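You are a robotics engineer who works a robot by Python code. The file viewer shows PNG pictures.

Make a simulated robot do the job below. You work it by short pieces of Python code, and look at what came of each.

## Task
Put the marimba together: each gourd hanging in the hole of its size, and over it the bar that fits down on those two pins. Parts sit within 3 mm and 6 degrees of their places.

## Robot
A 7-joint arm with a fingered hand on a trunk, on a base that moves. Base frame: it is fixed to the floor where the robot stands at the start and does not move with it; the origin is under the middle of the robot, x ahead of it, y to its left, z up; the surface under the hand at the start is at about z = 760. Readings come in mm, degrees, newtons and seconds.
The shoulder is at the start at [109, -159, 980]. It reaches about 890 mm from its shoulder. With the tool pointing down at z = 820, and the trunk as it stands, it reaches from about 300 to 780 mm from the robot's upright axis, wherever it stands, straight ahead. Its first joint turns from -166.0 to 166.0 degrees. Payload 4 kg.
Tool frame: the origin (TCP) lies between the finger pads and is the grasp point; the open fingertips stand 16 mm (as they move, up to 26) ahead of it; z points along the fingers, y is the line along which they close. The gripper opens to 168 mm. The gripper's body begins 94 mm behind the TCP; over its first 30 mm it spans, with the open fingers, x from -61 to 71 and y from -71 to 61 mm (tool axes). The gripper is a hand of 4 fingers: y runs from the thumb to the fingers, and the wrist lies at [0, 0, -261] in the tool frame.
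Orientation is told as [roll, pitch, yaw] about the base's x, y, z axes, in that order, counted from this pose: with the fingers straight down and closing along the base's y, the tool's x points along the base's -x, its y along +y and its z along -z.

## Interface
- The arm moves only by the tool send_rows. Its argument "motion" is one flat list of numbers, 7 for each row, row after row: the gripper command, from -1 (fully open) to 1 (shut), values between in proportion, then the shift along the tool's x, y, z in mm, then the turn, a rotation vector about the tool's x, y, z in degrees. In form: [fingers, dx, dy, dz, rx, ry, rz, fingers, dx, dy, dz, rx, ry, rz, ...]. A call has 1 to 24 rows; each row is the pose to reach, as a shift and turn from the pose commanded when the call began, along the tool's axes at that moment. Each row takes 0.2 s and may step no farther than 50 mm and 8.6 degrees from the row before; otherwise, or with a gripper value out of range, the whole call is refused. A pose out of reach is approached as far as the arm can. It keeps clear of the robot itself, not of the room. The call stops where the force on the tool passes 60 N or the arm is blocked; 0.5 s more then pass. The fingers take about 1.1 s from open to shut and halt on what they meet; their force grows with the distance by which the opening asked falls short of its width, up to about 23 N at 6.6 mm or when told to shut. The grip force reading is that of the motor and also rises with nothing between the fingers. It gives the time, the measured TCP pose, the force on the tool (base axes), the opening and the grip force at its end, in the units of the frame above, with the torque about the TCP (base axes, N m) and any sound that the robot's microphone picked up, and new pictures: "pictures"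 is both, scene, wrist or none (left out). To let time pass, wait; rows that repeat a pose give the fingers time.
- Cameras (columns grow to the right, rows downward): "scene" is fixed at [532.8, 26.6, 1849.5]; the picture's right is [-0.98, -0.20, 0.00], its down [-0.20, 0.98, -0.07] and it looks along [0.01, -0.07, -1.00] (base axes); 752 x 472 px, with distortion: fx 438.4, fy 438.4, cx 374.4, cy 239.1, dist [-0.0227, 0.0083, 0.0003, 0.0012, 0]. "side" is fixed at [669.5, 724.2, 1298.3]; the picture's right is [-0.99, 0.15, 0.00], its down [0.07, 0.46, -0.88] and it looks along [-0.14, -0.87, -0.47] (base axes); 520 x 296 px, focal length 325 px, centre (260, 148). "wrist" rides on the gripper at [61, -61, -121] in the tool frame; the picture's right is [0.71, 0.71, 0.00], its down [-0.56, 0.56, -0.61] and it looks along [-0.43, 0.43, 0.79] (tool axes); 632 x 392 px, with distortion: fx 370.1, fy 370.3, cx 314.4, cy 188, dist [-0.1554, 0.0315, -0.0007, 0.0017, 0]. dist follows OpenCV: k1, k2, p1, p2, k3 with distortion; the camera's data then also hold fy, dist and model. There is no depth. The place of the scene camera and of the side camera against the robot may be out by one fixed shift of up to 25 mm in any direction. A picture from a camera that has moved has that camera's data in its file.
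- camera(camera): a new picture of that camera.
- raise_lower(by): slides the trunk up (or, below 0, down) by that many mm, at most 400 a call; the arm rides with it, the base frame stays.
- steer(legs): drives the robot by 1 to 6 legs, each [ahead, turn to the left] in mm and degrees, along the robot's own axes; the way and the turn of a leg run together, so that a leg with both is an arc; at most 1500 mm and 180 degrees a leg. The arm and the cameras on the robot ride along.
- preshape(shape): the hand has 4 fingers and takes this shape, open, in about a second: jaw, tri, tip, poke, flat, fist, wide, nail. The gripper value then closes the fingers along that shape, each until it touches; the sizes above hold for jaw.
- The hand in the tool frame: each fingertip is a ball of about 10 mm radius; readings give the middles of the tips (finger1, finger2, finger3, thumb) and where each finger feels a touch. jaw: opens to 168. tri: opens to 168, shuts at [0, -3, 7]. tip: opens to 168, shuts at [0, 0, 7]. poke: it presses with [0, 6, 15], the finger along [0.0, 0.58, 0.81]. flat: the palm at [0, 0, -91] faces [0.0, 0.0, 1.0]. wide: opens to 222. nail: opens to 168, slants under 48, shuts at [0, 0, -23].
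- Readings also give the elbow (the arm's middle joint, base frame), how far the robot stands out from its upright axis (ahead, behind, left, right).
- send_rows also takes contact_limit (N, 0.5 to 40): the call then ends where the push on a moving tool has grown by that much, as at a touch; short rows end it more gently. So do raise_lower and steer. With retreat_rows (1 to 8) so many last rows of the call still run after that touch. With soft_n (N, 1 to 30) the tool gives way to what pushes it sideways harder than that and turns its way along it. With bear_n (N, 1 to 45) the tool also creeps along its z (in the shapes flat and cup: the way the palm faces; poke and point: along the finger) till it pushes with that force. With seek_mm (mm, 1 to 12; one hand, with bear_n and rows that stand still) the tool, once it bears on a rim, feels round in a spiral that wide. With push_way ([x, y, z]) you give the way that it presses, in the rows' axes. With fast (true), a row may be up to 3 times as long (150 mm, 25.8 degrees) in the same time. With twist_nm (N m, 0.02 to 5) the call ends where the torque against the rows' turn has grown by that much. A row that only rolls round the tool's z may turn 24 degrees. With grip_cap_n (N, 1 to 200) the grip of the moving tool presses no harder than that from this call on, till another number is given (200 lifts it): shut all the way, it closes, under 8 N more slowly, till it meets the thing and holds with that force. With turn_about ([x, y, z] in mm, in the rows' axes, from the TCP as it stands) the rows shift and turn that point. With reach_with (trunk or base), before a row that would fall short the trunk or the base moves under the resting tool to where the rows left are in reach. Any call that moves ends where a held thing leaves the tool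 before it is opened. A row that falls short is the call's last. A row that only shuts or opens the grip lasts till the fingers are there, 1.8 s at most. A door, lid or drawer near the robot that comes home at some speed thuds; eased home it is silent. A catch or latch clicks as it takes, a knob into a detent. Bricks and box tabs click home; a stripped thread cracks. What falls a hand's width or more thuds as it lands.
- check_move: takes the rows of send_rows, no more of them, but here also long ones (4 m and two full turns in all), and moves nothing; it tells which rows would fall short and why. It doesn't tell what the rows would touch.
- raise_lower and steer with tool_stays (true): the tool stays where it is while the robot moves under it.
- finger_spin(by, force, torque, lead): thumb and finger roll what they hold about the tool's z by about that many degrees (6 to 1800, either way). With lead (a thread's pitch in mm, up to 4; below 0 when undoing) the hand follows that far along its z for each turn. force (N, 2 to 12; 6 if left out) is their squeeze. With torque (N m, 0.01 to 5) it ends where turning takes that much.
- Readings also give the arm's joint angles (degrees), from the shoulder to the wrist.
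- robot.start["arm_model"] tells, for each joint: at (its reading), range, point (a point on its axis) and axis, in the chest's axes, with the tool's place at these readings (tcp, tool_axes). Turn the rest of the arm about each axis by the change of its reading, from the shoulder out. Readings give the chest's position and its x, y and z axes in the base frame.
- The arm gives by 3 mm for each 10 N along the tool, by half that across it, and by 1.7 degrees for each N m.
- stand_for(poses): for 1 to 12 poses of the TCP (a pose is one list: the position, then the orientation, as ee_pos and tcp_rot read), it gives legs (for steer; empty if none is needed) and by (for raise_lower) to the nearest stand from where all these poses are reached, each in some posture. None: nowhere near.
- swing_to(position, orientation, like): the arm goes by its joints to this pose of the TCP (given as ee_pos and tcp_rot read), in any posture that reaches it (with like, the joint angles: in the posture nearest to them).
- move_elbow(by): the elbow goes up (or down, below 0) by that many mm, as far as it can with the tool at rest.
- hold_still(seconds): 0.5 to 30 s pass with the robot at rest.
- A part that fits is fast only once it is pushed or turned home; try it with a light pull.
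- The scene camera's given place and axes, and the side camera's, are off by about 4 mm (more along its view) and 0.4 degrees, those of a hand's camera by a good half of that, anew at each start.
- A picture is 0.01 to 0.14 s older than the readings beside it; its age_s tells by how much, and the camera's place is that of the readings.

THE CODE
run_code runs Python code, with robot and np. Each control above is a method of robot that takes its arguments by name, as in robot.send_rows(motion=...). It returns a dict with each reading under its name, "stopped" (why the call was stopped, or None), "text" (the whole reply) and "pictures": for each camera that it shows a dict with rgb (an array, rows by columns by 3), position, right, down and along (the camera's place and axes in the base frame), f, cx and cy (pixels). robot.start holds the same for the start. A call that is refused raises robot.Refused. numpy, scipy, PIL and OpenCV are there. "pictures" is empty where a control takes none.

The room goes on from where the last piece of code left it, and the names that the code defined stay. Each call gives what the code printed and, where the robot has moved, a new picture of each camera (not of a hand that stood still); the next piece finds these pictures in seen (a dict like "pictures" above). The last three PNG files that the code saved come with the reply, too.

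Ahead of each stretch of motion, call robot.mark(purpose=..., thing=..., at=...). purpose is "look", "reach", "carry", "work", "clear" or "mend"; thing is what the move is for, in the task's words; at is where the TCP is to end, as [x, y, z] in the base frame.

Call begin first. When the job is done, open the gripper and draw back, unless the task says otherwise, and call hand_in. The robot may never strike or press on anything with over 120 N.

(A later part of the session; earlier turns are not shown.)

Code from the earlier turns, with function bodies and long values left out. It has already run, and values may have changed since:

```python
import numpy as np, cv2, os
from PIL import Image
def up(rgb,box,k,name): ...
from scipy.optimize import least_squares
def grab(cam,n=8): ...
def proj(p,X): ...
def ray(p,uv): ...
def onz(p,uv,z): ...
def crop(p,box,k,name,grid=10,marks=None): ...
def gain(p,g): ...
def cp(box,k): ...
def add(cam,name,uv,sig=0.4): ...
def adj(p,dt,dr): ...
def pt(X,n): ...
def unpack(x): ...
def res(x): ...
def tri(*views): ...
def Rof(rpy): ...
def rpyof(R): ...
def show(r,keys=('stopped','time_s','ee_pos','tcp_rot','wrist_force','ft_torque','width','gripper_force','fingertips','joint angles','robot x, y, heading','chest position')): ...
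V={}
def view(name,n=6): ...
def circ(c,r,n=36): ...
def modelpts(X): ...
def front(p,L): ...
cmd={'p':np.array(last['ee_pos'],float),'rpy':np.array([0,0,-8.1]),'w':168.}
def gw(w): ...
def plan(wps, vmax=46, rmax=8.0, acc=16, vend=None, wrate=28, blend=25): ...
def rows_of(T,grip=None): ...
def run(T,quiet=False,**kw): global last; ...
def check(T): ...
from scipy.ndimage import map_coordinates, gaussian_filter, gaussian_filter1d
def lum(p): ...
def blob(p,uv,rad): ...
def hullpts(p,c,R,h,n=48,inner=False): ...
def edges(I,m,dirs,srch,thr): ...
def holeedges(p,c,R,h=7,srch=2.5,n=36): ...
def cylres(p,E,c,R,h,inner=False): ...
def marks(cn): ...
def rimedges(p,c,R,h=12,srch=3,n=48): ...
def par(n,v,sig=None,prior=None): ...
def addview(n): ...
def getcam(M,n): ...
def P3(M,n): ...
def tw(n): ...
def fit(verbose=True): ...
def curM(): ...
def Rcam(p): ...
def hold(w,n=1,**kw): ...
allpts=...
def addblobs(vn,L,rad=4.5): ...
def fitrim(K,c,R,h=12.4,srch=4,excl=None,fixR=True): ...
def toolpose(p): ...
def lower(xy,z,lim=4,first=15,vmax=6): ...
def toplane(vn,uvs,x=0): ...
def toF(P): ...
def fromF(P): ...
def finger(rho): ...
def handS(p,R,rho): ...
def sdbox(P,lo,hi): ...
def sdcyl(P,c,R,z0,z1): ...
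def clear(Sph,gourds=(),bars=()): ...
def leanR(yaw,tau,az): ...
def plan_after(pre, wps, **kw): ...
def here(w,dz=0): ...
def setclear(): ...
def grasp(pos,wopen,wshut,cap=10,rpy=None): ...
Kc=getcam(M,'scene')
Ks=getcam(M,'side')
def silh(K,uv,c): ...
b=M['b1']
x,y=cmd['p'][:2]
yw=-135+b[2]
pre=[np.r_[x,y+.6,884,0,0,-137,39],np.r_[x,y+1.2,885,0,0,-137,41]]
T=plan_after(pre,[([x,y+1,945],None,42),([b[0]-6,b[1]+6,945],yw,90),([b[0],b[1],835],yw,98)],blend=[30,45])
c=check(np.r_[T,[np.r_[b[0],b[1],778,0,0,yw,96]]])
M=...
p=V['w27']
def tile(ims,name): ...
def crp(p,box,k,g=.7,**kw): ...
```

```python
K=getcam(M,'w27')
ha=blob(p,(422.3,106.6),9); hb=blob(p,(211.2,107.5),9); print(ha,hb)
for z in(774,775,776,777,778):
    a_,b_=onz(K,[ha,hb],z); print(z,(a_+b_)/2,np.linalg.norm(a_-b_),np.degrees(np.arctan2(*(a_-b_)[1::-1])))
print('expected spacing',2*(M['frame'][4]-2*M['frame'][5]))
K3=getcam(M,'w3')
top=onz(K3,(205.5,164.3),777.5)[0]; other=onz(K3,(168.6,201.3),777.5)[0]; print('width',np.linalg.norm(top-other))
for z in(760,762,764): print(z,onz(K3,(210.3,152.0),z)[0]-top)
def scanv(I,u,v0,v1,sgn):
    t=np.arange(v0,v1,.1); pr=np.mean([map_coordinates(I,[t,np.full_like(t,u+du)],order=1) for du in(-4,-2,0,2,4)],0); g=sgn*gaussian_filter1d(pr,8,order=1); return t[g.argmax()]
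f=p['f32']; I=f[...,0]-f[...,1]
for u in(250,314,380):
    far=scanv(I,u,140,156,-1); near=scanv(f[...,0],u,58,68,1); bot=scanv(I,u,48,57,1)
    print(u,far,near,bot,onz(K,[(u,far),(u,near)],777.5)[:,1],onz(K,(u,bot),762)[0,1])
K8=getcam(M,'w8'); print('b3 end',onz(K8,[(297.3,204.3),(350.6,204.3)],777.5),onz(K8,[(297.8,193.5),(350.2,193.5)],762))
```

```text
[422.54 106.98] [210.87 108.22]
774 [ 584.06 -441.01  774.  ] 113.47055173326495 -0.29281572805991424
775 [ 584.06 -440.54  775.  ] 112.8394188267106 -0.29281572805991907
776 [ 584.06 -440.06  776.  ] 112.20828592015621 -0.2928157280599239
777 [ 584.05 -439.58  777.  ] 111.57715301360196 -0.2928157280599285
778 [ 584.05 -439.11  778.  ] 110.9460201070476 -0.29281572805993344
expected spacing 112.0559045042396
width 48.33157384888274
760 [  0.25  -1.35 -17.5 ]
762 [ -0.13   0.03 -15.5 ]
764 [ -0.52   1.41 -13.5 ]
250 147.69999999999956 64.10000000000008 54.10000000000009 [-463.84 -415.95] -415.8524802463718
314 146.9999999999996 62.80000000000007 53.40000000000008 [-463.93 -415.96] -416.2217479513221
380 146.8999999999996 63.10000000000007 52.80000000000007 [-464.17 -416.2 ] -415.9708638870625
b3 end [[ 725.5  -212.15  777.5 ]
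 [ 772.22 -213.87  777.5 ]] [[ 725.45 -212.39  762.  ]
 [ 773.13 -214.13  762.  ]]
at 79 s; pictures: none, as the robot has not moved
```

```python
T=plan([([584.8,-439.8,812],-135.15),([584.8,-439.8,780.3],)],vmax=6,acc=6,vend=3,blend=5,rmax=2,wrate=5)
r=run(T,contact_limit=3)
p=view('w28'); K=getcam(curM(),p); tp,tR=toolpose(p); print('tool',tp,rpyof(tR))
crop(p,(0,0,632,330),2,'b.png',grid=20)
r=hold(60,1,grip_cap_n=14)
p=view('w29'); K=getcam(curM(),p); tp,tR=toolpose(p); print('tool',tp,rpyof(tR))
crop(p,(0,0,632,330),2,'a.png',grid=20)
```

```text
stopped: None | time_s: 81.6 | ee_pos: [585.4, -439.8, 779.8] | tcp_rot: [0.0, 0.0, -135.3] | wrist_force: [0.6, -0.8, -0.4] | ft_torque: [0.0, 0.0, 0.05] | width: 96.3 | gripper_force: 0.1 | fingertips: [[58.0, -0.3, 5.5], [0.2, 58.0, 6.0], [-58.5, -0.2, 6.3], [0.2, -58.3, 6.1]] | joint angles: [78.7, -49.6, 41.2, 97.2, -0.1, 41.5, 8.1] | robot x, y, heading: [187.0, -13.3, -8.2] | chest position: [184.7, -13.0, 1057.1] | joints allow a turn about the tool's z of: [170.0, -180.0]
   cmd [ 584.8 -439.8  780.3] [   0.      0.   -135.15] err [ 0.6  0.  -0.5]
tool [ 584.7  -440.42  779.3 ] [   0.12   -0.07 -135.3 ]
stopped: None | time_s: 82.8 | ee_pos: [585.2, -439.8, 779.8] | tcp_rot: [0.0, 0.0, -135.4] | wrist_force: [-0.6, -0.4, 0.1] | ft_torque: [0.02, -0.04, 0.0] | width: 71.3 | gripper_force: 14.5 | fingertips: [[43.6, 1.0, 5.8], [0.7, 44.0, 5.8], [-44.0, -0.6, 6.6], [-0.2, -42.9, 6.0]] | joint angles: [78.7, -49.7, 41.1, 97.3, -0.1, 41.5, 8.1] | robot x, y, heading: [187.0, -13.3, -8.2] | chest position: [184.7, -13.1, 1057.0] | mean force: [-0.11, 0.19, 0.07] | touch: [[39.1, 4.6, 6.2], [4.2, 39.0, 6.0], [-39.4, -5.3, 5.6], [-4.2, -39.3, 5.7]] | joints allow a turn about the tool's z of: [170.0, -180.0]
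   cmd [ 584.8 -439.8  780.3] [   0.      0.   -135.15] err [ 0.4  0.  -0.5]
tool [ 584.53 -440.45  779.32] [   0.14   -0.07 -135.31]
at 83 s; pictures: scene, wrist, side, b.png, a.png
```

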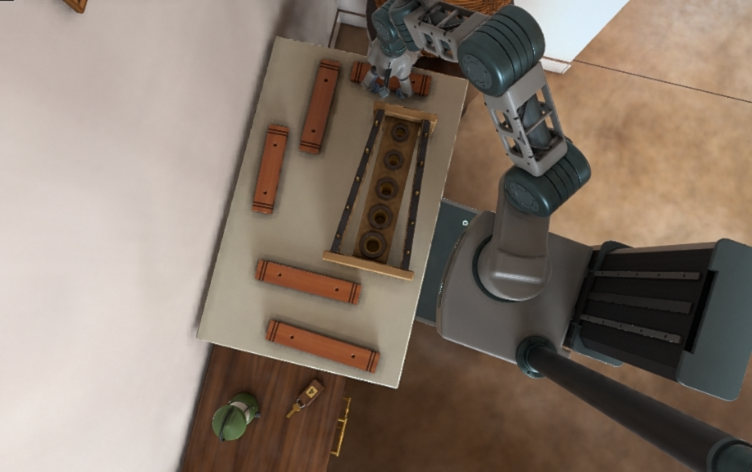

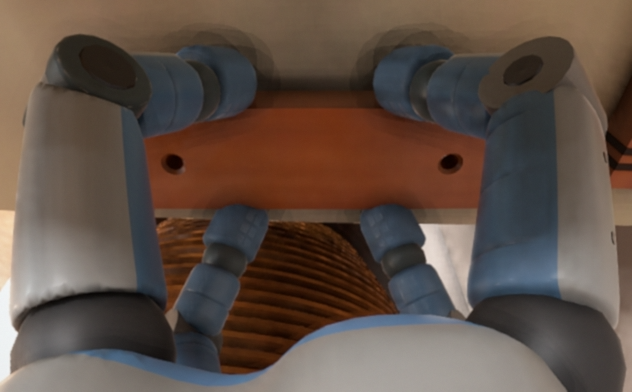

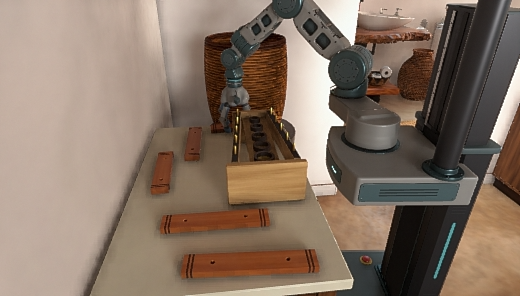

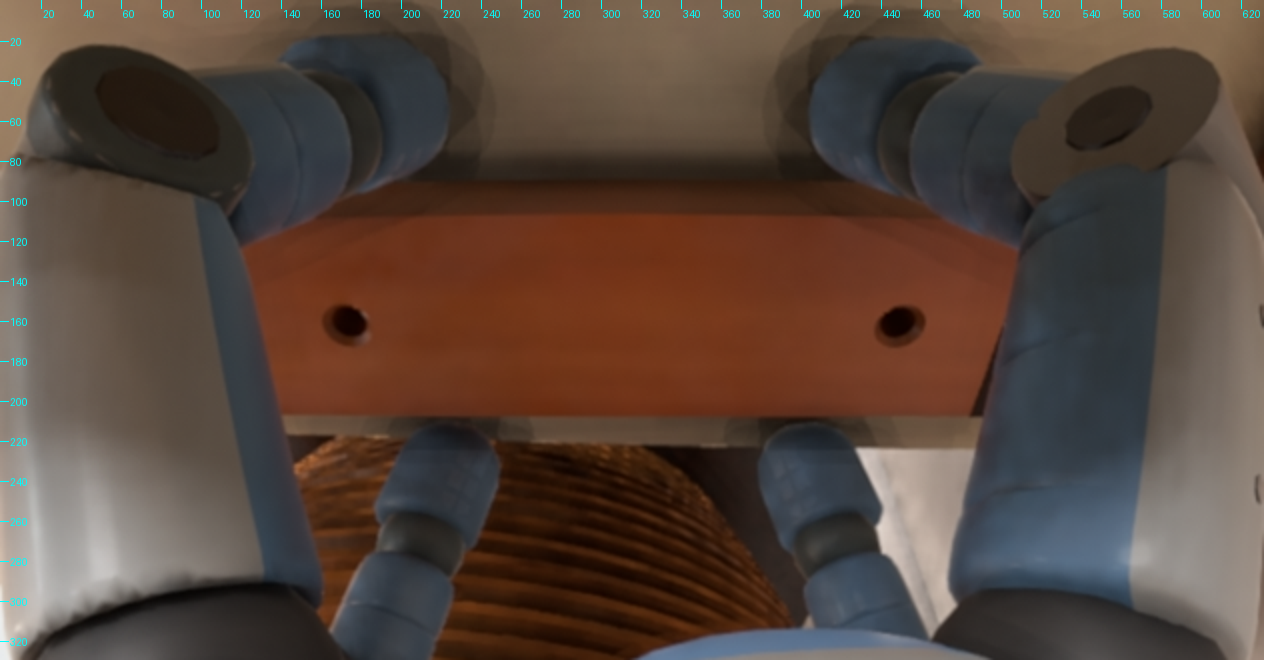

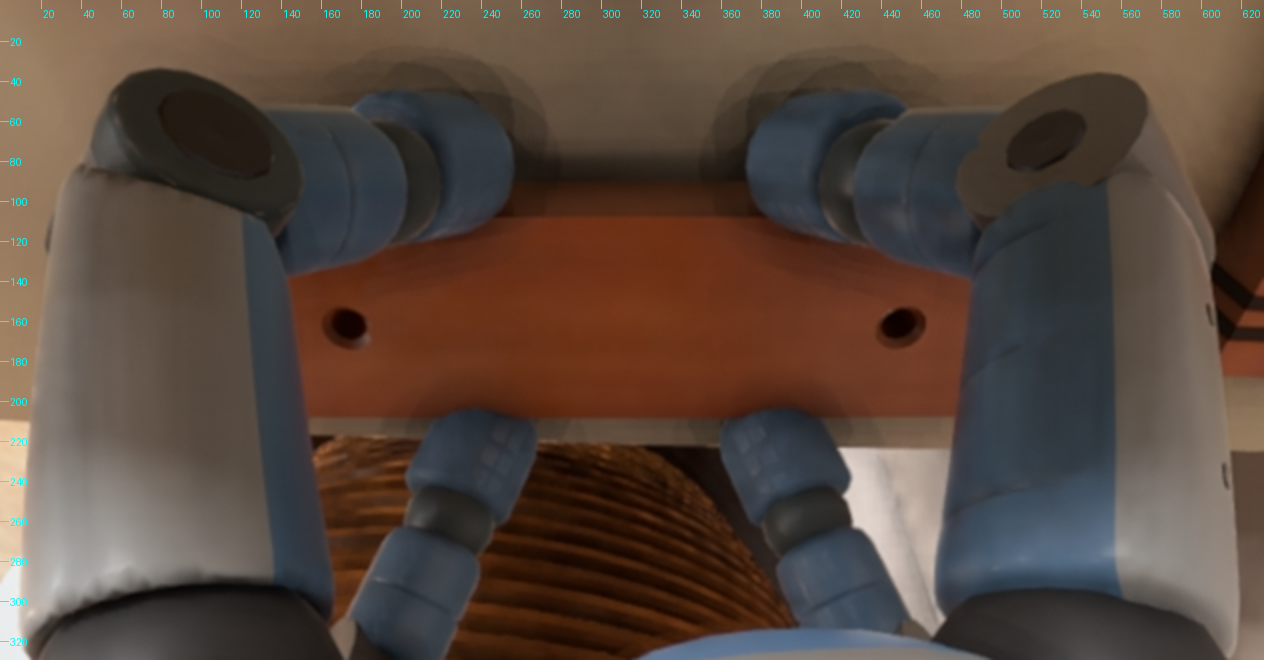

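```python
Sc=grab('scene',10); Kc=getcam(M,'scene'); Kc2=dict(Kc); Kc2['f32']=Sc['f32']; Kc2['rgb']=Sc['rgb']
# gourd seats from the inner (bore) edge and the outer edge
def rimedges2(p,c,R,h=12.6,srch=2,n=48,thr=2):
    m,dirs=hullpts(p,c,R,h,n); return edges(p['f32'][...,0],m,dirs,srch,thr)
GS={};mk=[]
for i in range(1,6):
    c=P3(M,f'H{i}')+[0,0,12.6]; E=rimedges2(Kc2,c,M[f'g{i}'][3],srch=1.3)
    so=least_squares(lambda y:cylres(Kc2,E,np.r_[y[:2],c[2]],y[2],12.6),np.r_[c[:2],M[f'g{i}'][3]],loss='cauchy',f_scale=.3)
    GS[i]=np.r_[so.x[:2],c[2]]; print(i,toF(GS[i])[0]-toF(c)[0],so.x[2],len(E),np.median(np.abs(so.fun))); mk+=list(E)
crop(gain(Sc,.55),(335,100,440,275),8,'a.png',marks=mk)
def barinhand(p,K,i,guess):
    hs=[blob(p,q,11) for q in guess]; L=2*(M['frame'][4]+M['frame'][5]*(i-3))
    D=ray(K,hs); sl=D/-D[:,2:]; h=L/np.linalg.norm((sl[0]-sl[1])[:2]); P=K['position']+sl*h
    return P.mean(0),np.degrees(np.arctan2(*(P[0]-P[1])[1::-1])),hs
for vn in('w28','w29'):
    K=getcam(M,V[vn]); tp,tR=toolpose(V[vn]); c,hd,hs=barinhand(V[vn],K,1,[(449,161),(174,161)]); print(vn,c,hd,hs,'rel',c-tp,hd-rpyof(tR)[2])
```

```text
1 [0.31 0.   0.  ] 19.88753263818749 6 0.025391687251709816
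2 [ 0.03 -0.27  0.  ] 22.4205984844811 11 0.03147493127589638
3 [ 0.76 -1.05  0.  ] 23.819110123620945 2 6.817603163373451e-08
4 [ 0.67 -0.68  0.  ] 24.20687493560846 1 1.8625585384604345e-07
Traceback (most recent call last):
  File "code43", line 9, in <module>
    so=least_squares(lambda y:cylres(Kc2,E,np.r_[y[:2],c[2]],y[2],12.6),np.r_[c[:2],M[f'g{i}'][3]],loss='cauchy',f_scale=.3)
  File "code43", line 9, in <lambda>
    so=least_squares(lambda y:cylres(Kc2,E,np.r_[y[:2],c[2]],y[2],12.6),np.r_[c[:2],M[f'g{i}'][3]],loss='cauchy',f_scale=.3)
                              ~~~~~~^^^^^^^^^^^^^^^^^^^^^^^^^^^^^^^^^^^
  File "code11", line 39, in cylres
    D=ray(p,E); o=p['position']; sl=D[:,:2]/D[:,2:]
  File "code2", line 26, in ray
    n=cv2.undistortPointsIter(uv[:,None,:],K,np.array(d,float),None,None,(3,50,1e-9))[:,0]
      ~~~~~~~~~~~~~~~~~~~~~~~^^^^^^^^^^^^^^^^^^^^^^^^^^^^^^^^^^^^^^^^^^^^^^^^^^^^^^^^
cv2.error: OpenCV(4.12.0) /io/opencv/modules/core/src/matrix_transform.cpp:181: error: (-215:Assertion failed) _src.dims() <= 2 && esz <= 32 in function 'transpose'
at 83 s; pictures: none, as the robot has not moved
```

```python
crop(gain(Sc,.55),(335,100,440,275),8,'a.png',marks=proj(Kc,np.concatenate([circ(P3(M,f'H{i}')+[0,0,12.6],M[f'g{i}'][3],24) for i in range(1,6)]+[[P3(M,f'{a}t{i}') for a in 'FN' for i in range(1,6)]])))
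def barinhand(p,K,i,guess):
    hs=[blob(p,q,11) for q in guess]; L=2*(M['frame'][4]+M['frame'][5]*(i-3))
    D=ray(K,hs); sl=D/-D[:,2:]; h=L/np.linalg.norm((sl[0]-sl[1])[:2]); P=K['position']+sl*h
    return P.mean(0),np.degrees(np.arctan2(*(P[0]-P[1])[1::-1])),hs
for vn in('w28','w29'):
    K=getcam(M,V[vn]); tp,tR=toolpose(V[vn]); c,hd,hs=barinhand(V[vn],K,1,[(449,161),(174,161)]); print(vn,c,hd,hs,'rel',c-tp,hd-rpyof(tR)[2])
```

```text
w28 [ 584.03 -439.35  776.35] -0.26733096906576953 [array([449.19, 161.45]), array([173.15, 161.17])] rel [-0.67  1.07 -2.96] 135.03398358181946
w29 [ 583.99 -439.35  777.26] -0.13237540385869548 [array([450.21, 162.32]), array([172.83, 162.67])] rel [-0.55  1.1  -2.06] 135.18020393213928
at 83 s; pictures: a.png
```

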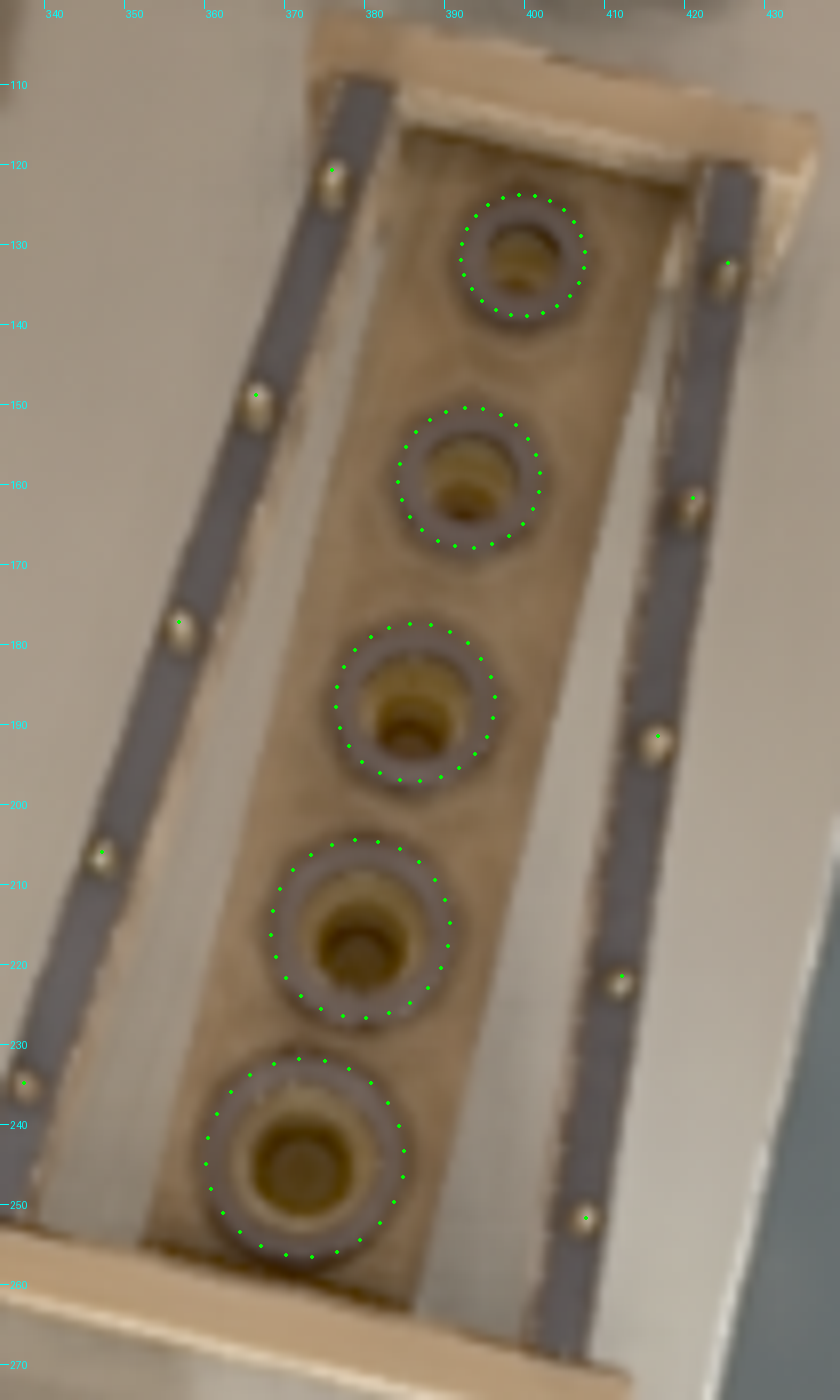

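```python
H=P3(M,'H1'); tg=H[:2]-[-.55,1.1]; yw=M['frame'][2]-135.18
T=plan([([584,-439,950],),([tg[0]+2,tg[1]-6,950],yw),([tg[0],tg[1],932.5],)],blend=[35,20],vmax=40,acc=13,vend=5)
for q in T: print(q)
c=check(T)
if 'every row is in reach' in c['text']:
    robot.mark(purpose='carry',thing='shortest bar',at=[tg[0],tg[1],904])
    run(T); p=view('w30'); K=getcam(M,p); tp,tR=toolpose(p); print('tool',tp,rpyof(tR))
    c,hd,hs=barinhand(p,K,1,[(449,161),(174,161)]); print(c,hd,hs,'rel',c-tp,hd-rpyof(tR)[2])
    def railpts(step=8):
        L=[]
        for y in np.arange(-168,169,step):
            for sg in(-1,1):
                for o in(-8.3,8.3): L.append([sg*(67+y*5.48/66.18+o),y,885.2])
        return fromF(L)
    def rimpts(): return np.concatenate([circ(P3(M,f'H{i}')+[0,0,12.6],M[f'g{i}'][3],40) for i in range(1,6)])
    def pinpts(): return np.array([P3(M,a+b+str(i)) for a in 'FN' for b in 'tb' for i in range(1,6)])
    crop(gain(p,.7),(110,0,520,320),4,'a.png',grid=20,marks=proj(K,front(K,np.r_[railpts(),rimpts(),pinpts()])))
    D1=gain(grab('side'),.8); crop(D1,(200,60,320,160),11,'c.png')
```

```text
[ 584.75 -439.75  789.9     0.      0.   -135.15   60.  ]
[ 584.65 -439.65  811.51    0.      0.   -135.15   60.  ]
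[ 584.49 -439.49  845.11    0.      0.   -135.15   60.  ]
[ 584.32 -439.32  882.05    0.      0.   -135.15   60.  ]
[ 584.1  -439.01  918.97    0.      0.   -135.15   60.  ]
[ 578.31 -420.57  947.63    0.      0.   -135.41   60.  ]
[ 567.46 -385.53  950.      0.      0.   -135.9    60.  ]
[ 556.55 -350.25  950.      0.      0.   -136.4    60.  ]
[ 545.64 -314.97  950.      0.      0.   -136.9    60.  ]
[ 537.21 -287.76  948.36    0.      0.   -137.27   60.  ]
[ 533.99 -277.64  936.84    0.      0.   -137.36   60.  ]
[ 533.5  -276.15  932.5     0.      0.   -137.36   60.  ]
12 rows; every row is in reach
fingertips at the last pose, as now bent (base frame): [[565.0, -247.0, 927.0], [563.0, -309.0, 927.0], [501.0, -306.0, 927.0], [505.0, -244.0, 927.0]]
stopped: None | time_s: 85.6 | ee_pos: [533.9, -276.0, 931.0] | tcp_rot: [0.0, 0.1, -137.7] | wrist_force: [-0.6, 0.1, -1.5] | ft_torque: [-0.02, 0.01, 0.01] | width: 71.5 | gripper_force: 13.8 | fingertips: [[43.6, 1.0, 5.8], [0.4, 42.6, 6.3], [-44.0, -0.6, 6.6], [-0.2, -42.9, 6.0]] | joint angles: [76.9, -66.9, -1.4, 124.8, -0.2, 56.5, 29.6] | robot x, y, heading: [187.0, -13.3, -8.2] | chest position: [184.7, -13.1, 1056.9] | touch: [[38.9, 5.1, 6.1], [4.7, 39.2, 6.1], [-39.3, -4.7, 6.2], [-5.3, -38.2, 6.3]] | joints allow a turn about the tool's z of: [150.0, -200.0]
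   cmd [ 533.5  -276.15  932.5 ] [   0.      0.   -137.36] err [ 0.4   0.15 -1.5 ]
tool [ 533.06 -276.71  930.86] [   0.04    0.07 -137.59]
[ 532.72 -275.18  928.84] -2.627722225021689 [array([450.66, 161.91]), array([172.8 , 161.45])] rel [-0.34  1.54 -2.02] 134.9618422364959
at 86 s; pictures: scene, wrist, side, a.png, c.png
```

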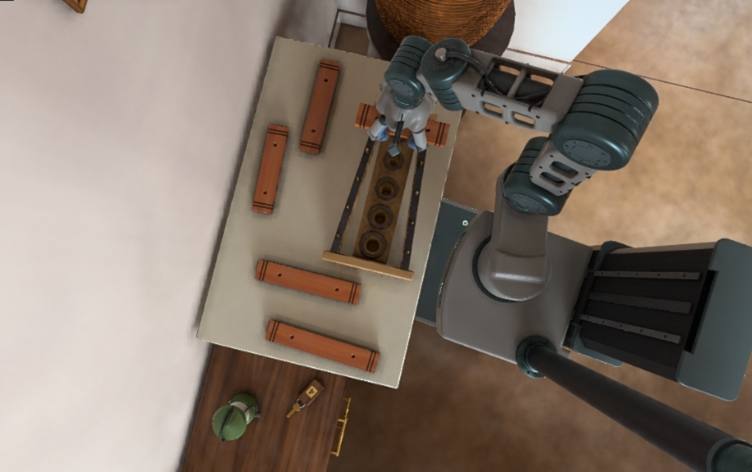

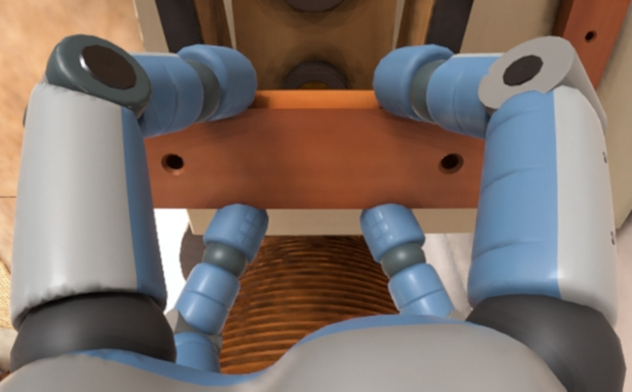

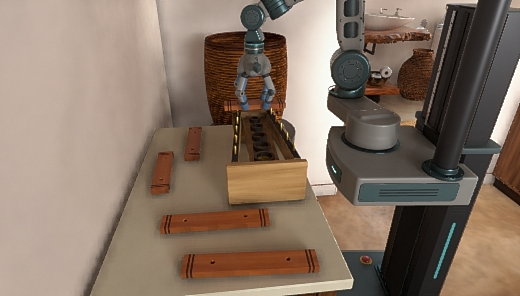

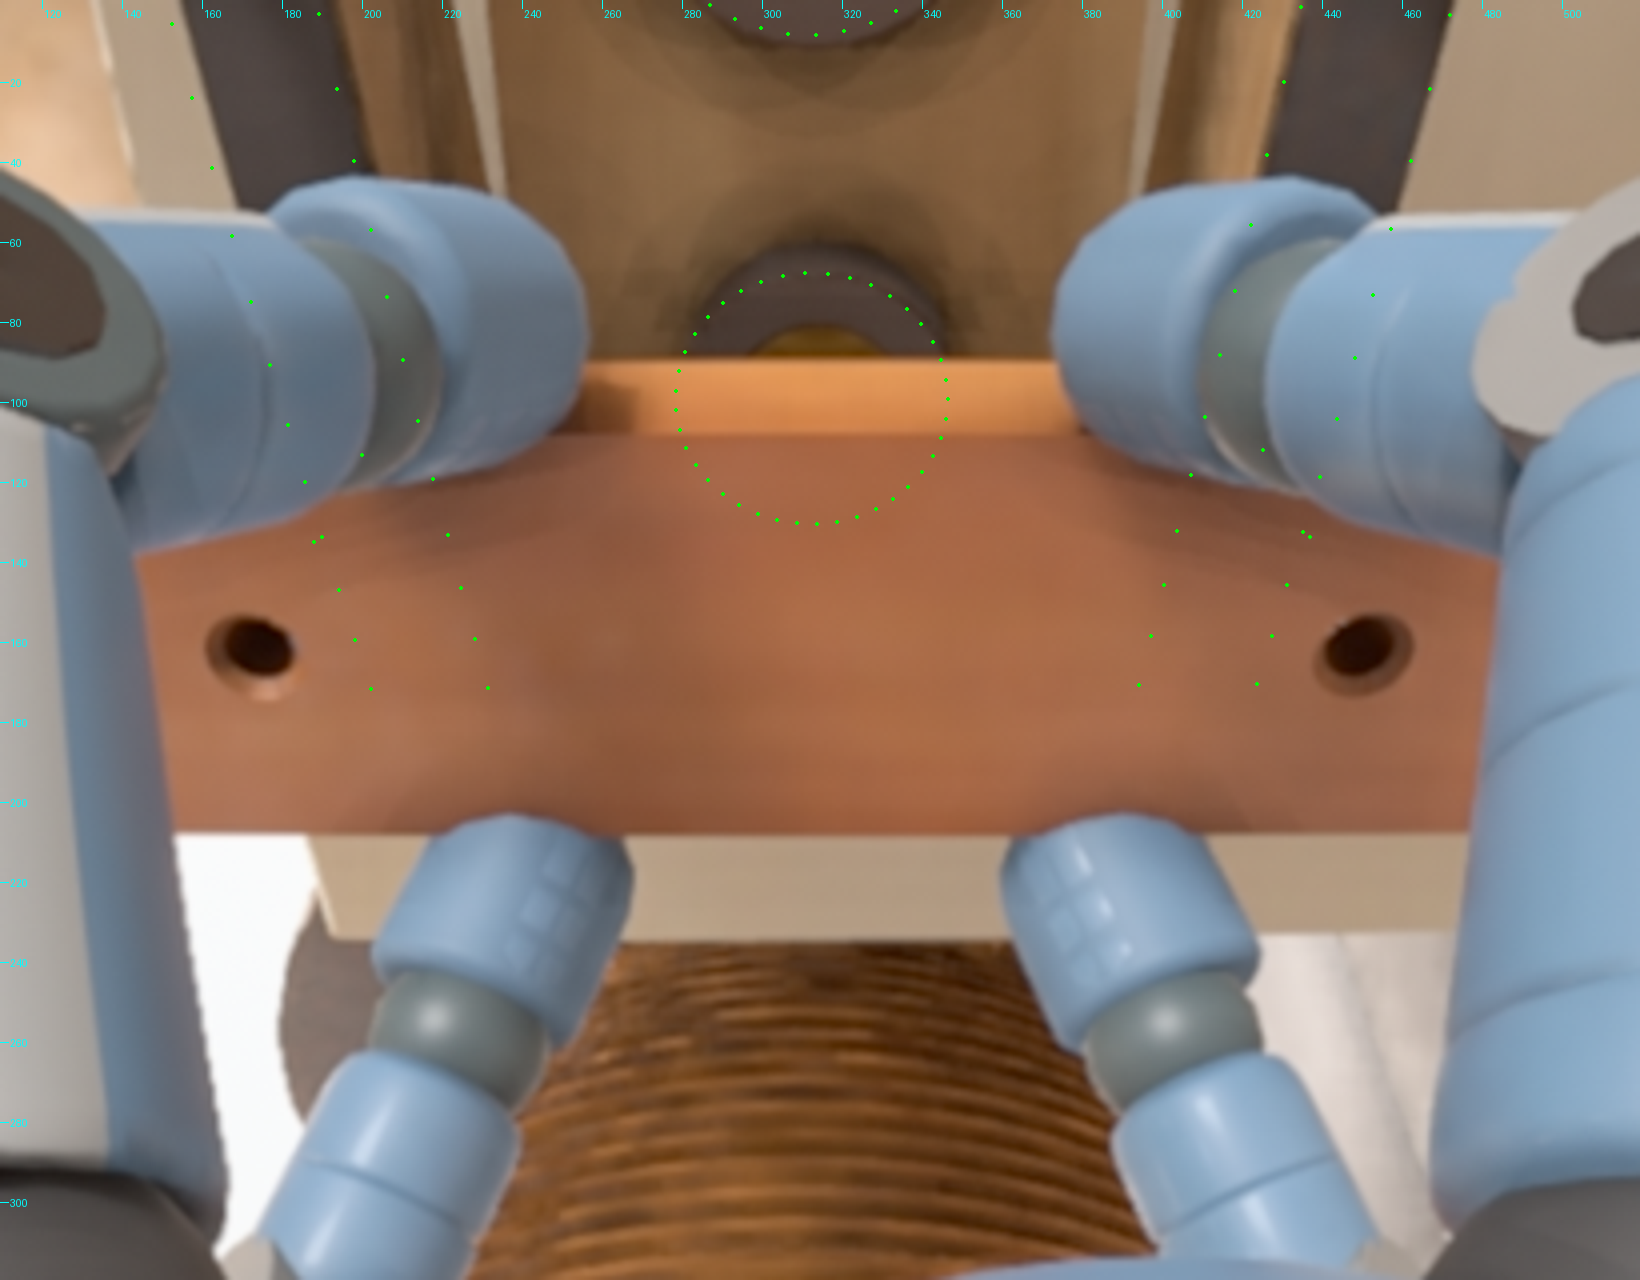

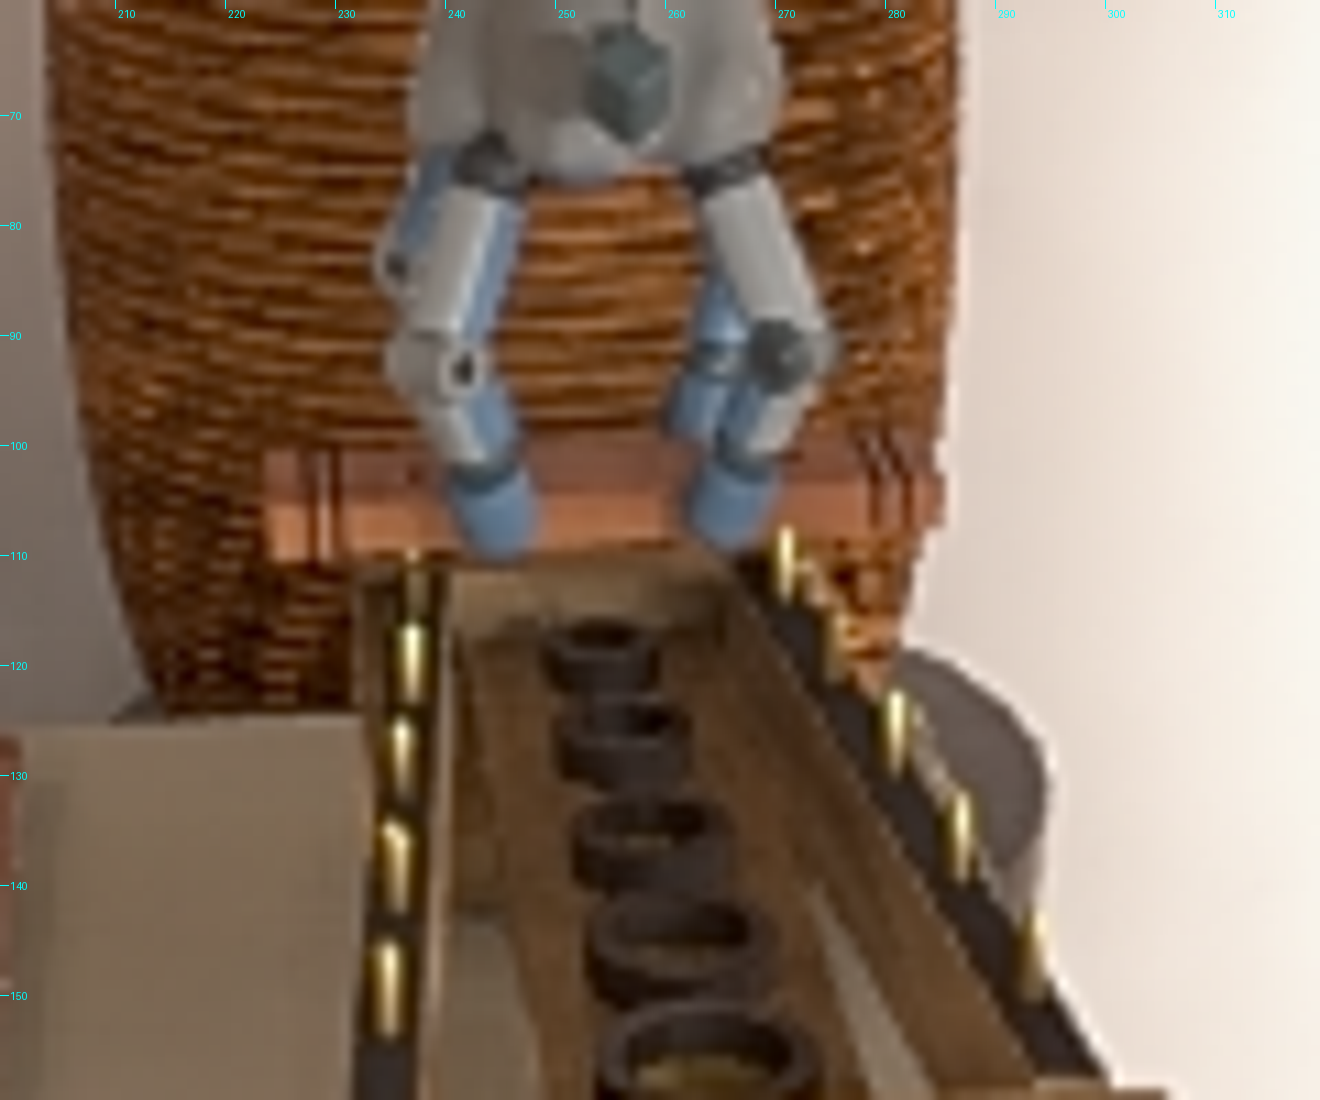

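```python
def lineedges(I,pts,sgn,srch=7,thr=3):
    E=[]
    for u,v in pts:
        t=np.arange(u-srch-2,u+srch+2,.1); g=sgn*gaussian_filter1d(map_coordinates(I,[np.full_like(t,v),t],order=1),7,order=1)*10
        k=20+np.argmax(g[20:-20])
        if g[k]>thr and 21<k<len(g)-22: E.append((t[k],v))
    return np.array(E).reshape(-1,2)
def framefit(p,i,vis,name='a.png',show_=True):
    K=getcam(M,p); f=p['f32']; L=lum(p); Ch=255*(f[...,0]-f[...,2])/(f[...,0]+f[...,2]+1)
    ys=np.arange(-166,167,1.5); out={}; mk=[]; RL=[]
    for sg in(-1,1):
        for o,I in((8,L),(-8,f[...,0])):
            q=fromF([[sg*(67+y*5.48/66.18+o),y,885.2] for y in ys]); q=proj(K,front(K,q)); q=q[[vis(a) for a in q]]
            if len(q)<3: continue
            right=np.sign(q[0,0]-314); E=lineedges(I,q,right*np.sign(o),thr=2.5)
            if len(E)>2:
                F=toF(onz(K,E,885.2)); d=F[:,0]-sg*(67+F[:,1]*5.48/66.18+o); print('  rail',sg,o,len(E),'dx %.2f sd %.2f at y %.0f'%(np.median(d),np.std(d),F[:,1].mean()-66.18*(i-3))); mk+=list(E); out[sg,o]=np.median(d)
    for j in range(1,6):
        c=P3(M,f'H{j}')+[0,0,12.6]; R_=M[f'g{j}'][3]+.2
        if ((c-K['position'])@K['along'])<.6*np.linalg.norm(c-K['position']): continue
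        m,dirs=hullpts(K,c,R_,12.6,120); dirs=[(d,r_) for d,r_ in dirs if vis(m+d*r_) and vis(m+d*(r_+4)) and vis(m+d*(r_-4))]
        if not dirs: continue
        E=edges(Ch,m,dirs,5,3)
        if len(E)>5:
            so=least_squares(lambda y:np.r_[cylres(K,E,c+np.r_[y,0],R_,12.6)],[0.,0.],loss='cauchy',f_scale=.4)
            print('  rim',j,len(E),so.x,'res %.2f'%np.median(np.abs(so.fun)),'v %.0f'%E[:,1].mean()); mk+=list(E); out['g',j]=so.x
    if show_: crop(gain(p,.7),(110,0,520,320),4,name,grid=20,marks=mk)
    return out
def vis(a):
    u,v=a
    return (1.5<v<40 and 110<u<520) or (262<u<368 and 1.5<v<87) or (274<u<354 and 211<v<310)
o=framefit(p,1,vis)
print('check with w24, where hole 1 shows'); K24=getcam(M,V['w24'])
E=holeedges(dict(K24),P3(M,'H1')+[1,0,0],15.3,h=10.4,srch=3,n=72); E=E[E[:,1]<72]
so=least_squares(lambda y:cylres(K24,E,P3(M,'H1')+np.r_[y[:2],0],y[2],10.4,True),[0,0,15.3],loss='cauchy',f_scale=.4); print(so.x)
framefit(V['w24'],1,lambda a:1.5<a[1]<55 and 150<a[0]<480,show_=False)
print('w26');framefit(V['w26'],1,lambda a:(1.5<a[1]<55 and 100<a[0]<530) or (290<a[0]<340 and 1.5<a[1]<200),name='b.png')
```

```text
rail -1 8 11 dx 1.27 sd 0.02 at y 46
  rail -1 -8 11 dx 2.73 sd 0.05 at y 44
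  rail 1 8 11 dx 0.45 sd 0.03 at y 44
  rail 1 -8 11 dx -1.04 sd 0.09 at y 44
  rim 1 49 [ 1.2  -0.96] res 0.24 v 70
  rim 2 7 [ 0.51 -0.87] res 0.07 v 10
check with w24, where hole 1 shows
[ 1.07  0.67 14.78]
  rail -1 8 19 dx 1.21 sd 0.03 at y 35
  rail -1 -8 18 dx 2.51 sd 0.14 at y 35
  rail 1 8 18 dx 0.76 sd 0.04 at y 36
  rail 1 -8 18 dx -0.48 sd 0.09 at y 36
  rim 1 18 [ 0.94 -2.48] res 0.14 v 52
w26
  rail -1 8 9 dx 1.32 sd 0.05 at y 55
  rail 1 8 7 dx 0.21 sd 0.03 at y 55
  rail 1 -8 11 dx -1.75 sd 0.21 at y 56
  rim 1 44 [-0.07 -0.26] res 0.66 v 146
  rim 2 45 [ 0.63 -0.61] res 0.34 v 32
at 86 s; pictures: a.png, b.png
```

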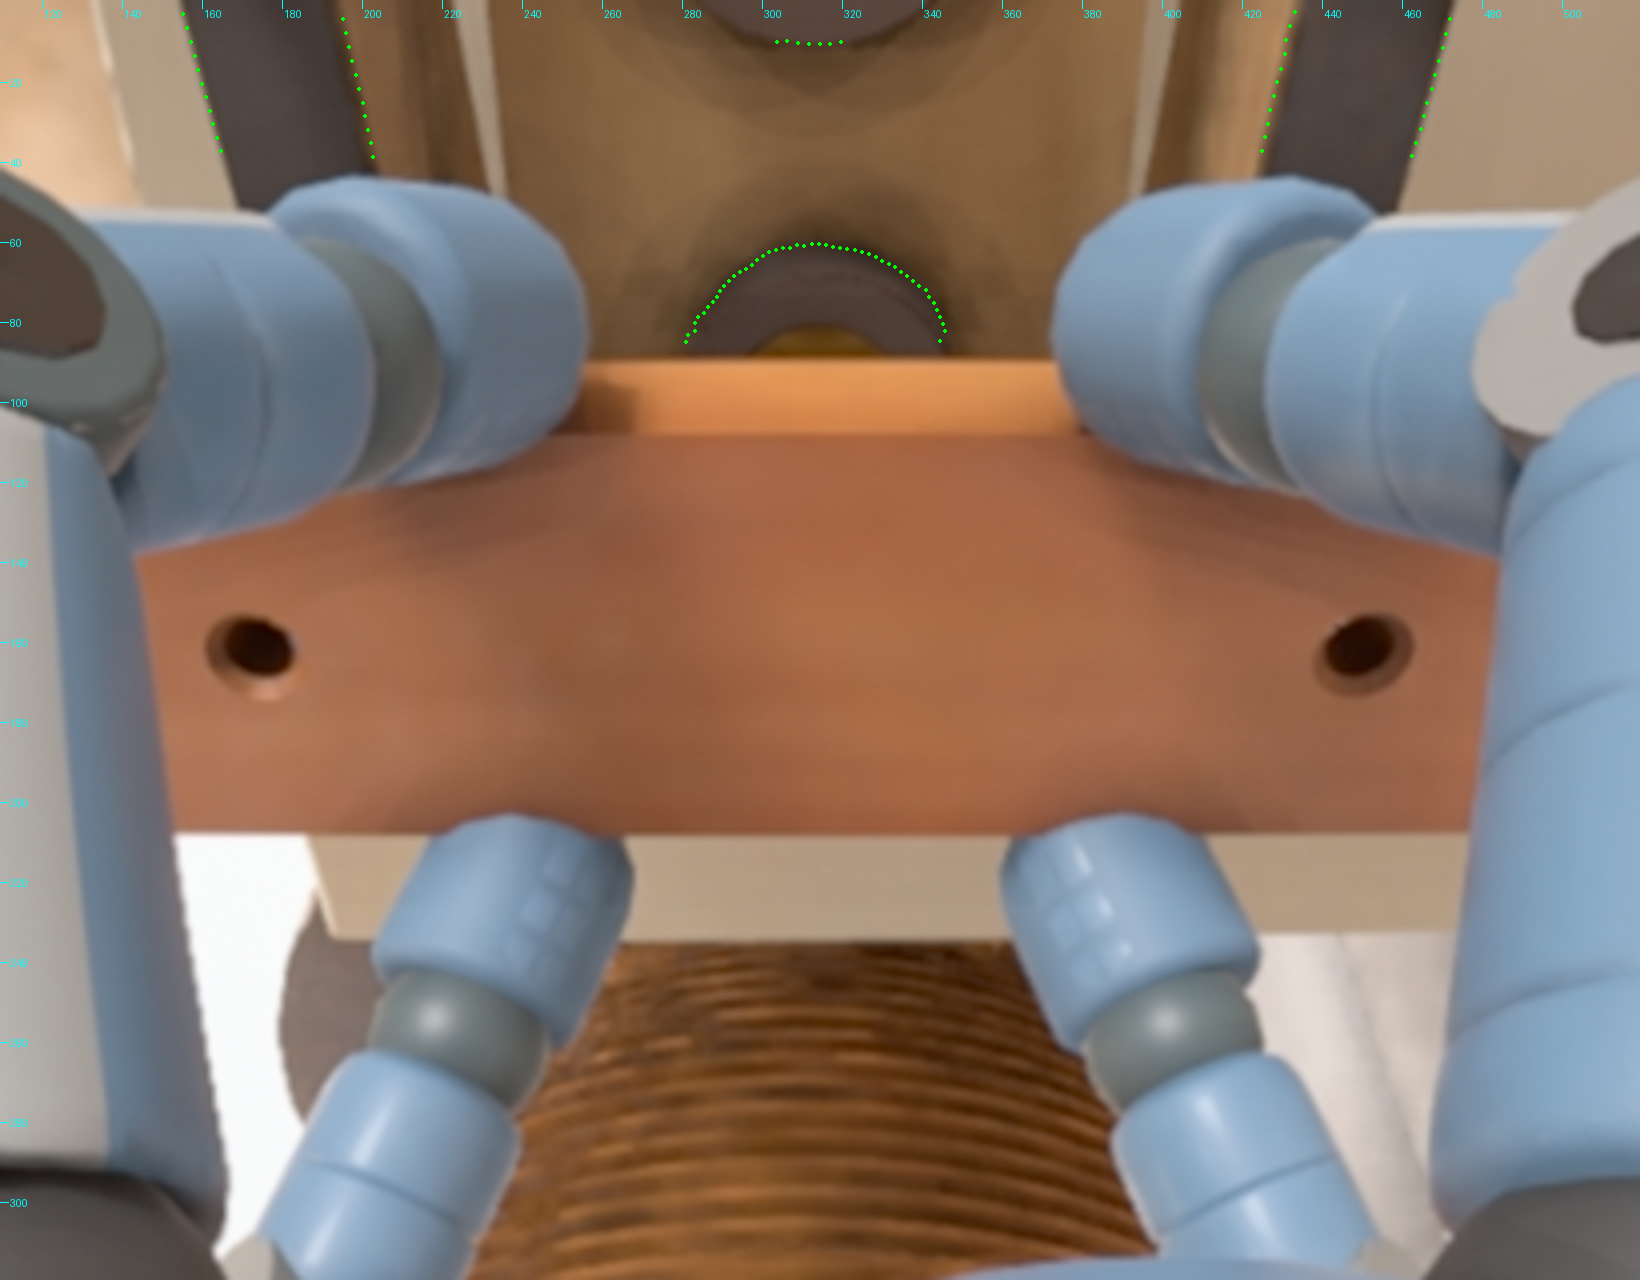

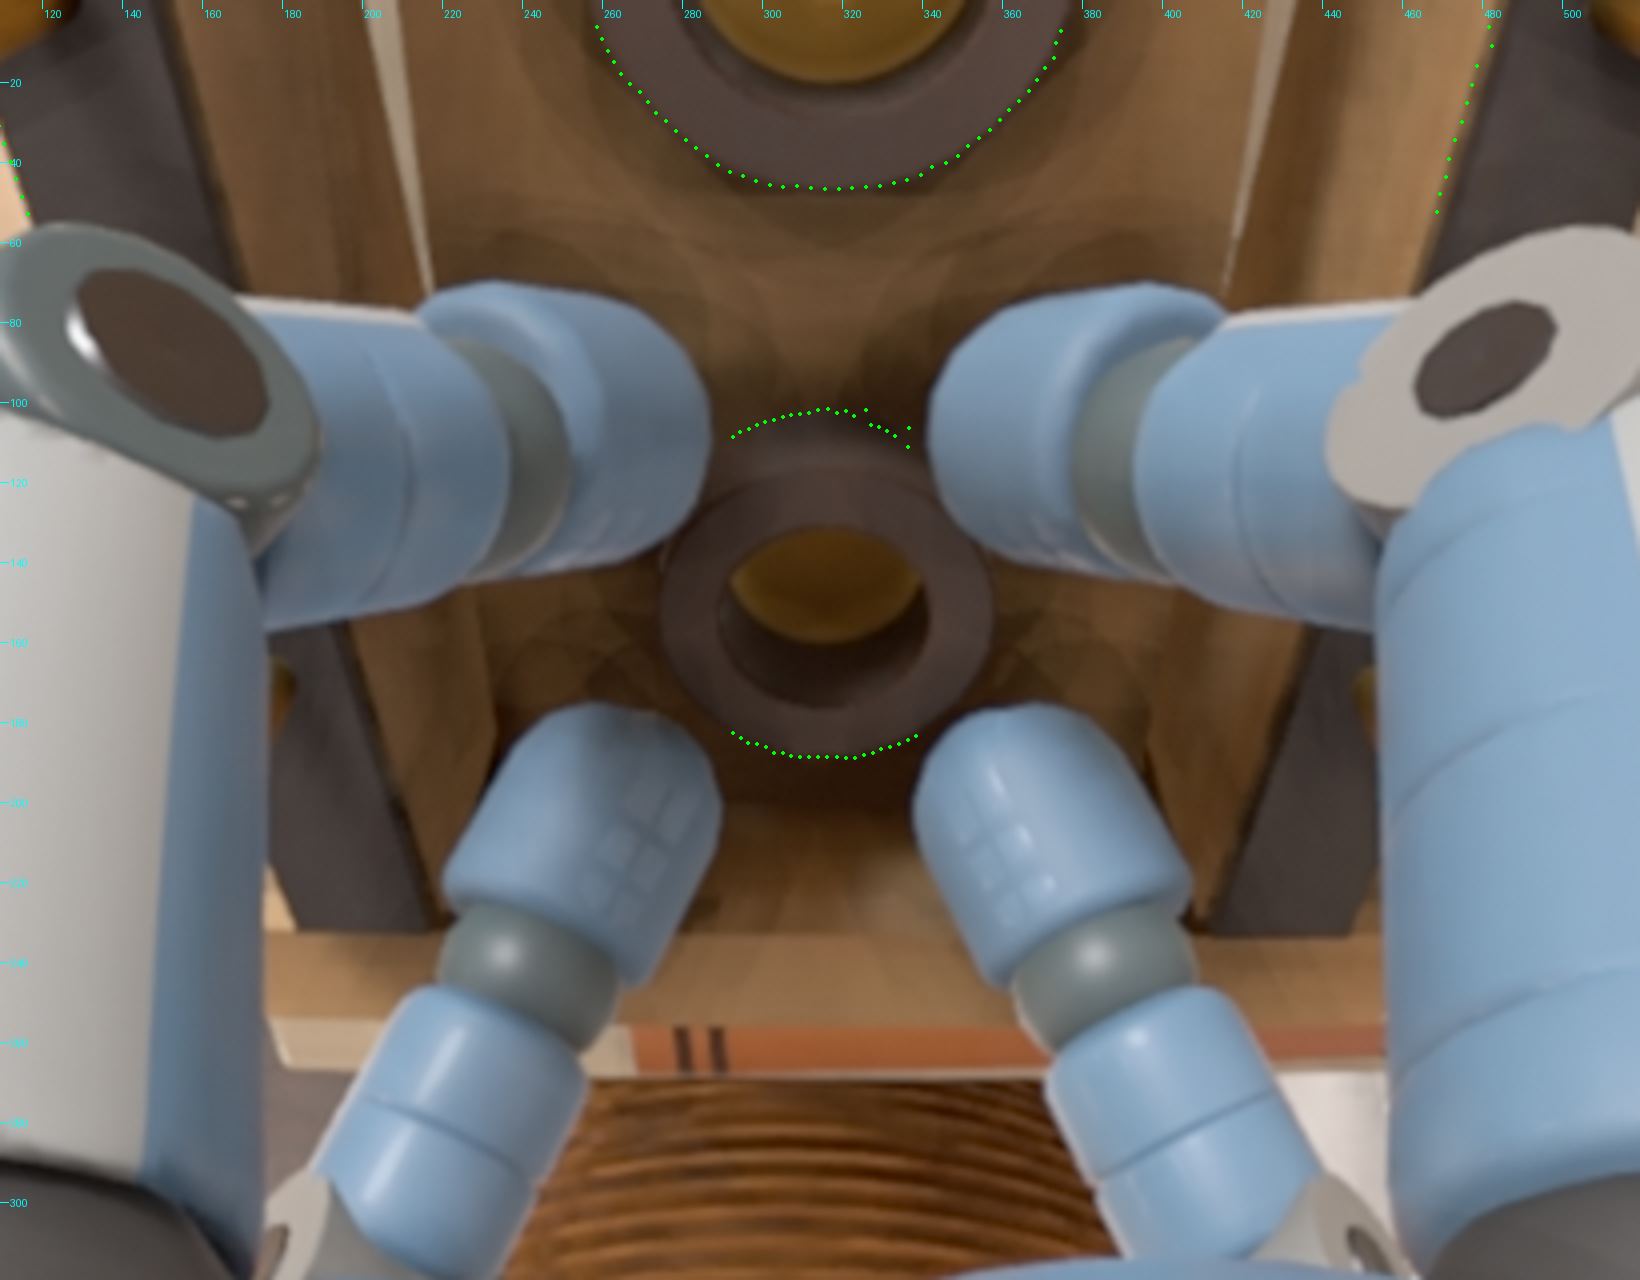

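```python
def seat(dxy,dyaw,z,lim=5):
    xy=cmd['p'][:2]+dxy; rp=cmd['rpy']+[0,0,dyaw]; z0=cmd['p'][2]
    zs=np.r_[z0-1.5,z0-3,np.linspace(z0-3,z,int(np.ceil((z0-3-z)/3))+1)[1:]]
    T=np.array([np.r_[xy,zz,rp,cmd['w']] for zz in zs])
    r=run(T,contact_limit=lim)
    if r['stopped']: cmd['p'][:2]=xy; cmd['rpy']=rp
    return r
r=seat(np.array([1.1,-.75]),.45,901)
p=view('w31'); K=getcam(M,p); tp,tR=toolpose(p); print('tool',tp,rpyof(tR))
crop(gain(p,.7),(0,0,632,330),2,'a.png',grid=20)
D1=gain(grab('side'),.8); crop(D1,(200,60,320,160),11,'c.png')
```

```text
STOPPED time_s: 88.8
ee_pos: [535.5, -276.3, 903.8]
tcp_rot: [0.1, 0.3, -137.2]
wrist_force: [0.2, 1.3, 0.6]
ft_torque: [-0.04, -0.04, -0.04]
width: 71.5
gripper_force: 14.2
shape: jaw
fingertips: [[43.6, 1.0, 5.8], [0.4, 42.6, 6.3], [-42.6, -0.4, 6.3], [-0.2, -42.9, 6.0]]
touch: [[38.4, 4.9, 5.7], [4.8, 39.3, 5.7], [-38.4, -5.1, 6.1], [-5.0, -38.6, 5.8]]
joint angles: [76.5, -66.6, 1.8, 127.6, -0.1, 50.4, 29.1]
elbow: [302.9, -199.8, 1316.6]
joints allow a turn about the tool's z of: [150.0, -200.0]
trunk travel left (down, up): [-541.0, 49.0]
robot x, y, heading: [187.0, -13.3, -8.2]
stands out: [458.0, 256.0, 267.0, 285.0]
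chest position: [184.6, -12.8, 1056.8]
chest axes: [[0.9898, -0.1426, 0.0001], [0.1426, 0.9898, -0.0001], [-0.0001, 0.0001, 1.0]]
stopped in row 12: the force on the tool changed by as much as was asked; the commanded pose now lies on the row's line, as far along as the tool got
tool [ 535.05 -276.26  904.02] [   0.25    0.15 -137.08]
at 89 s; pictures: scene, wrist, side, a.png, c.png
```

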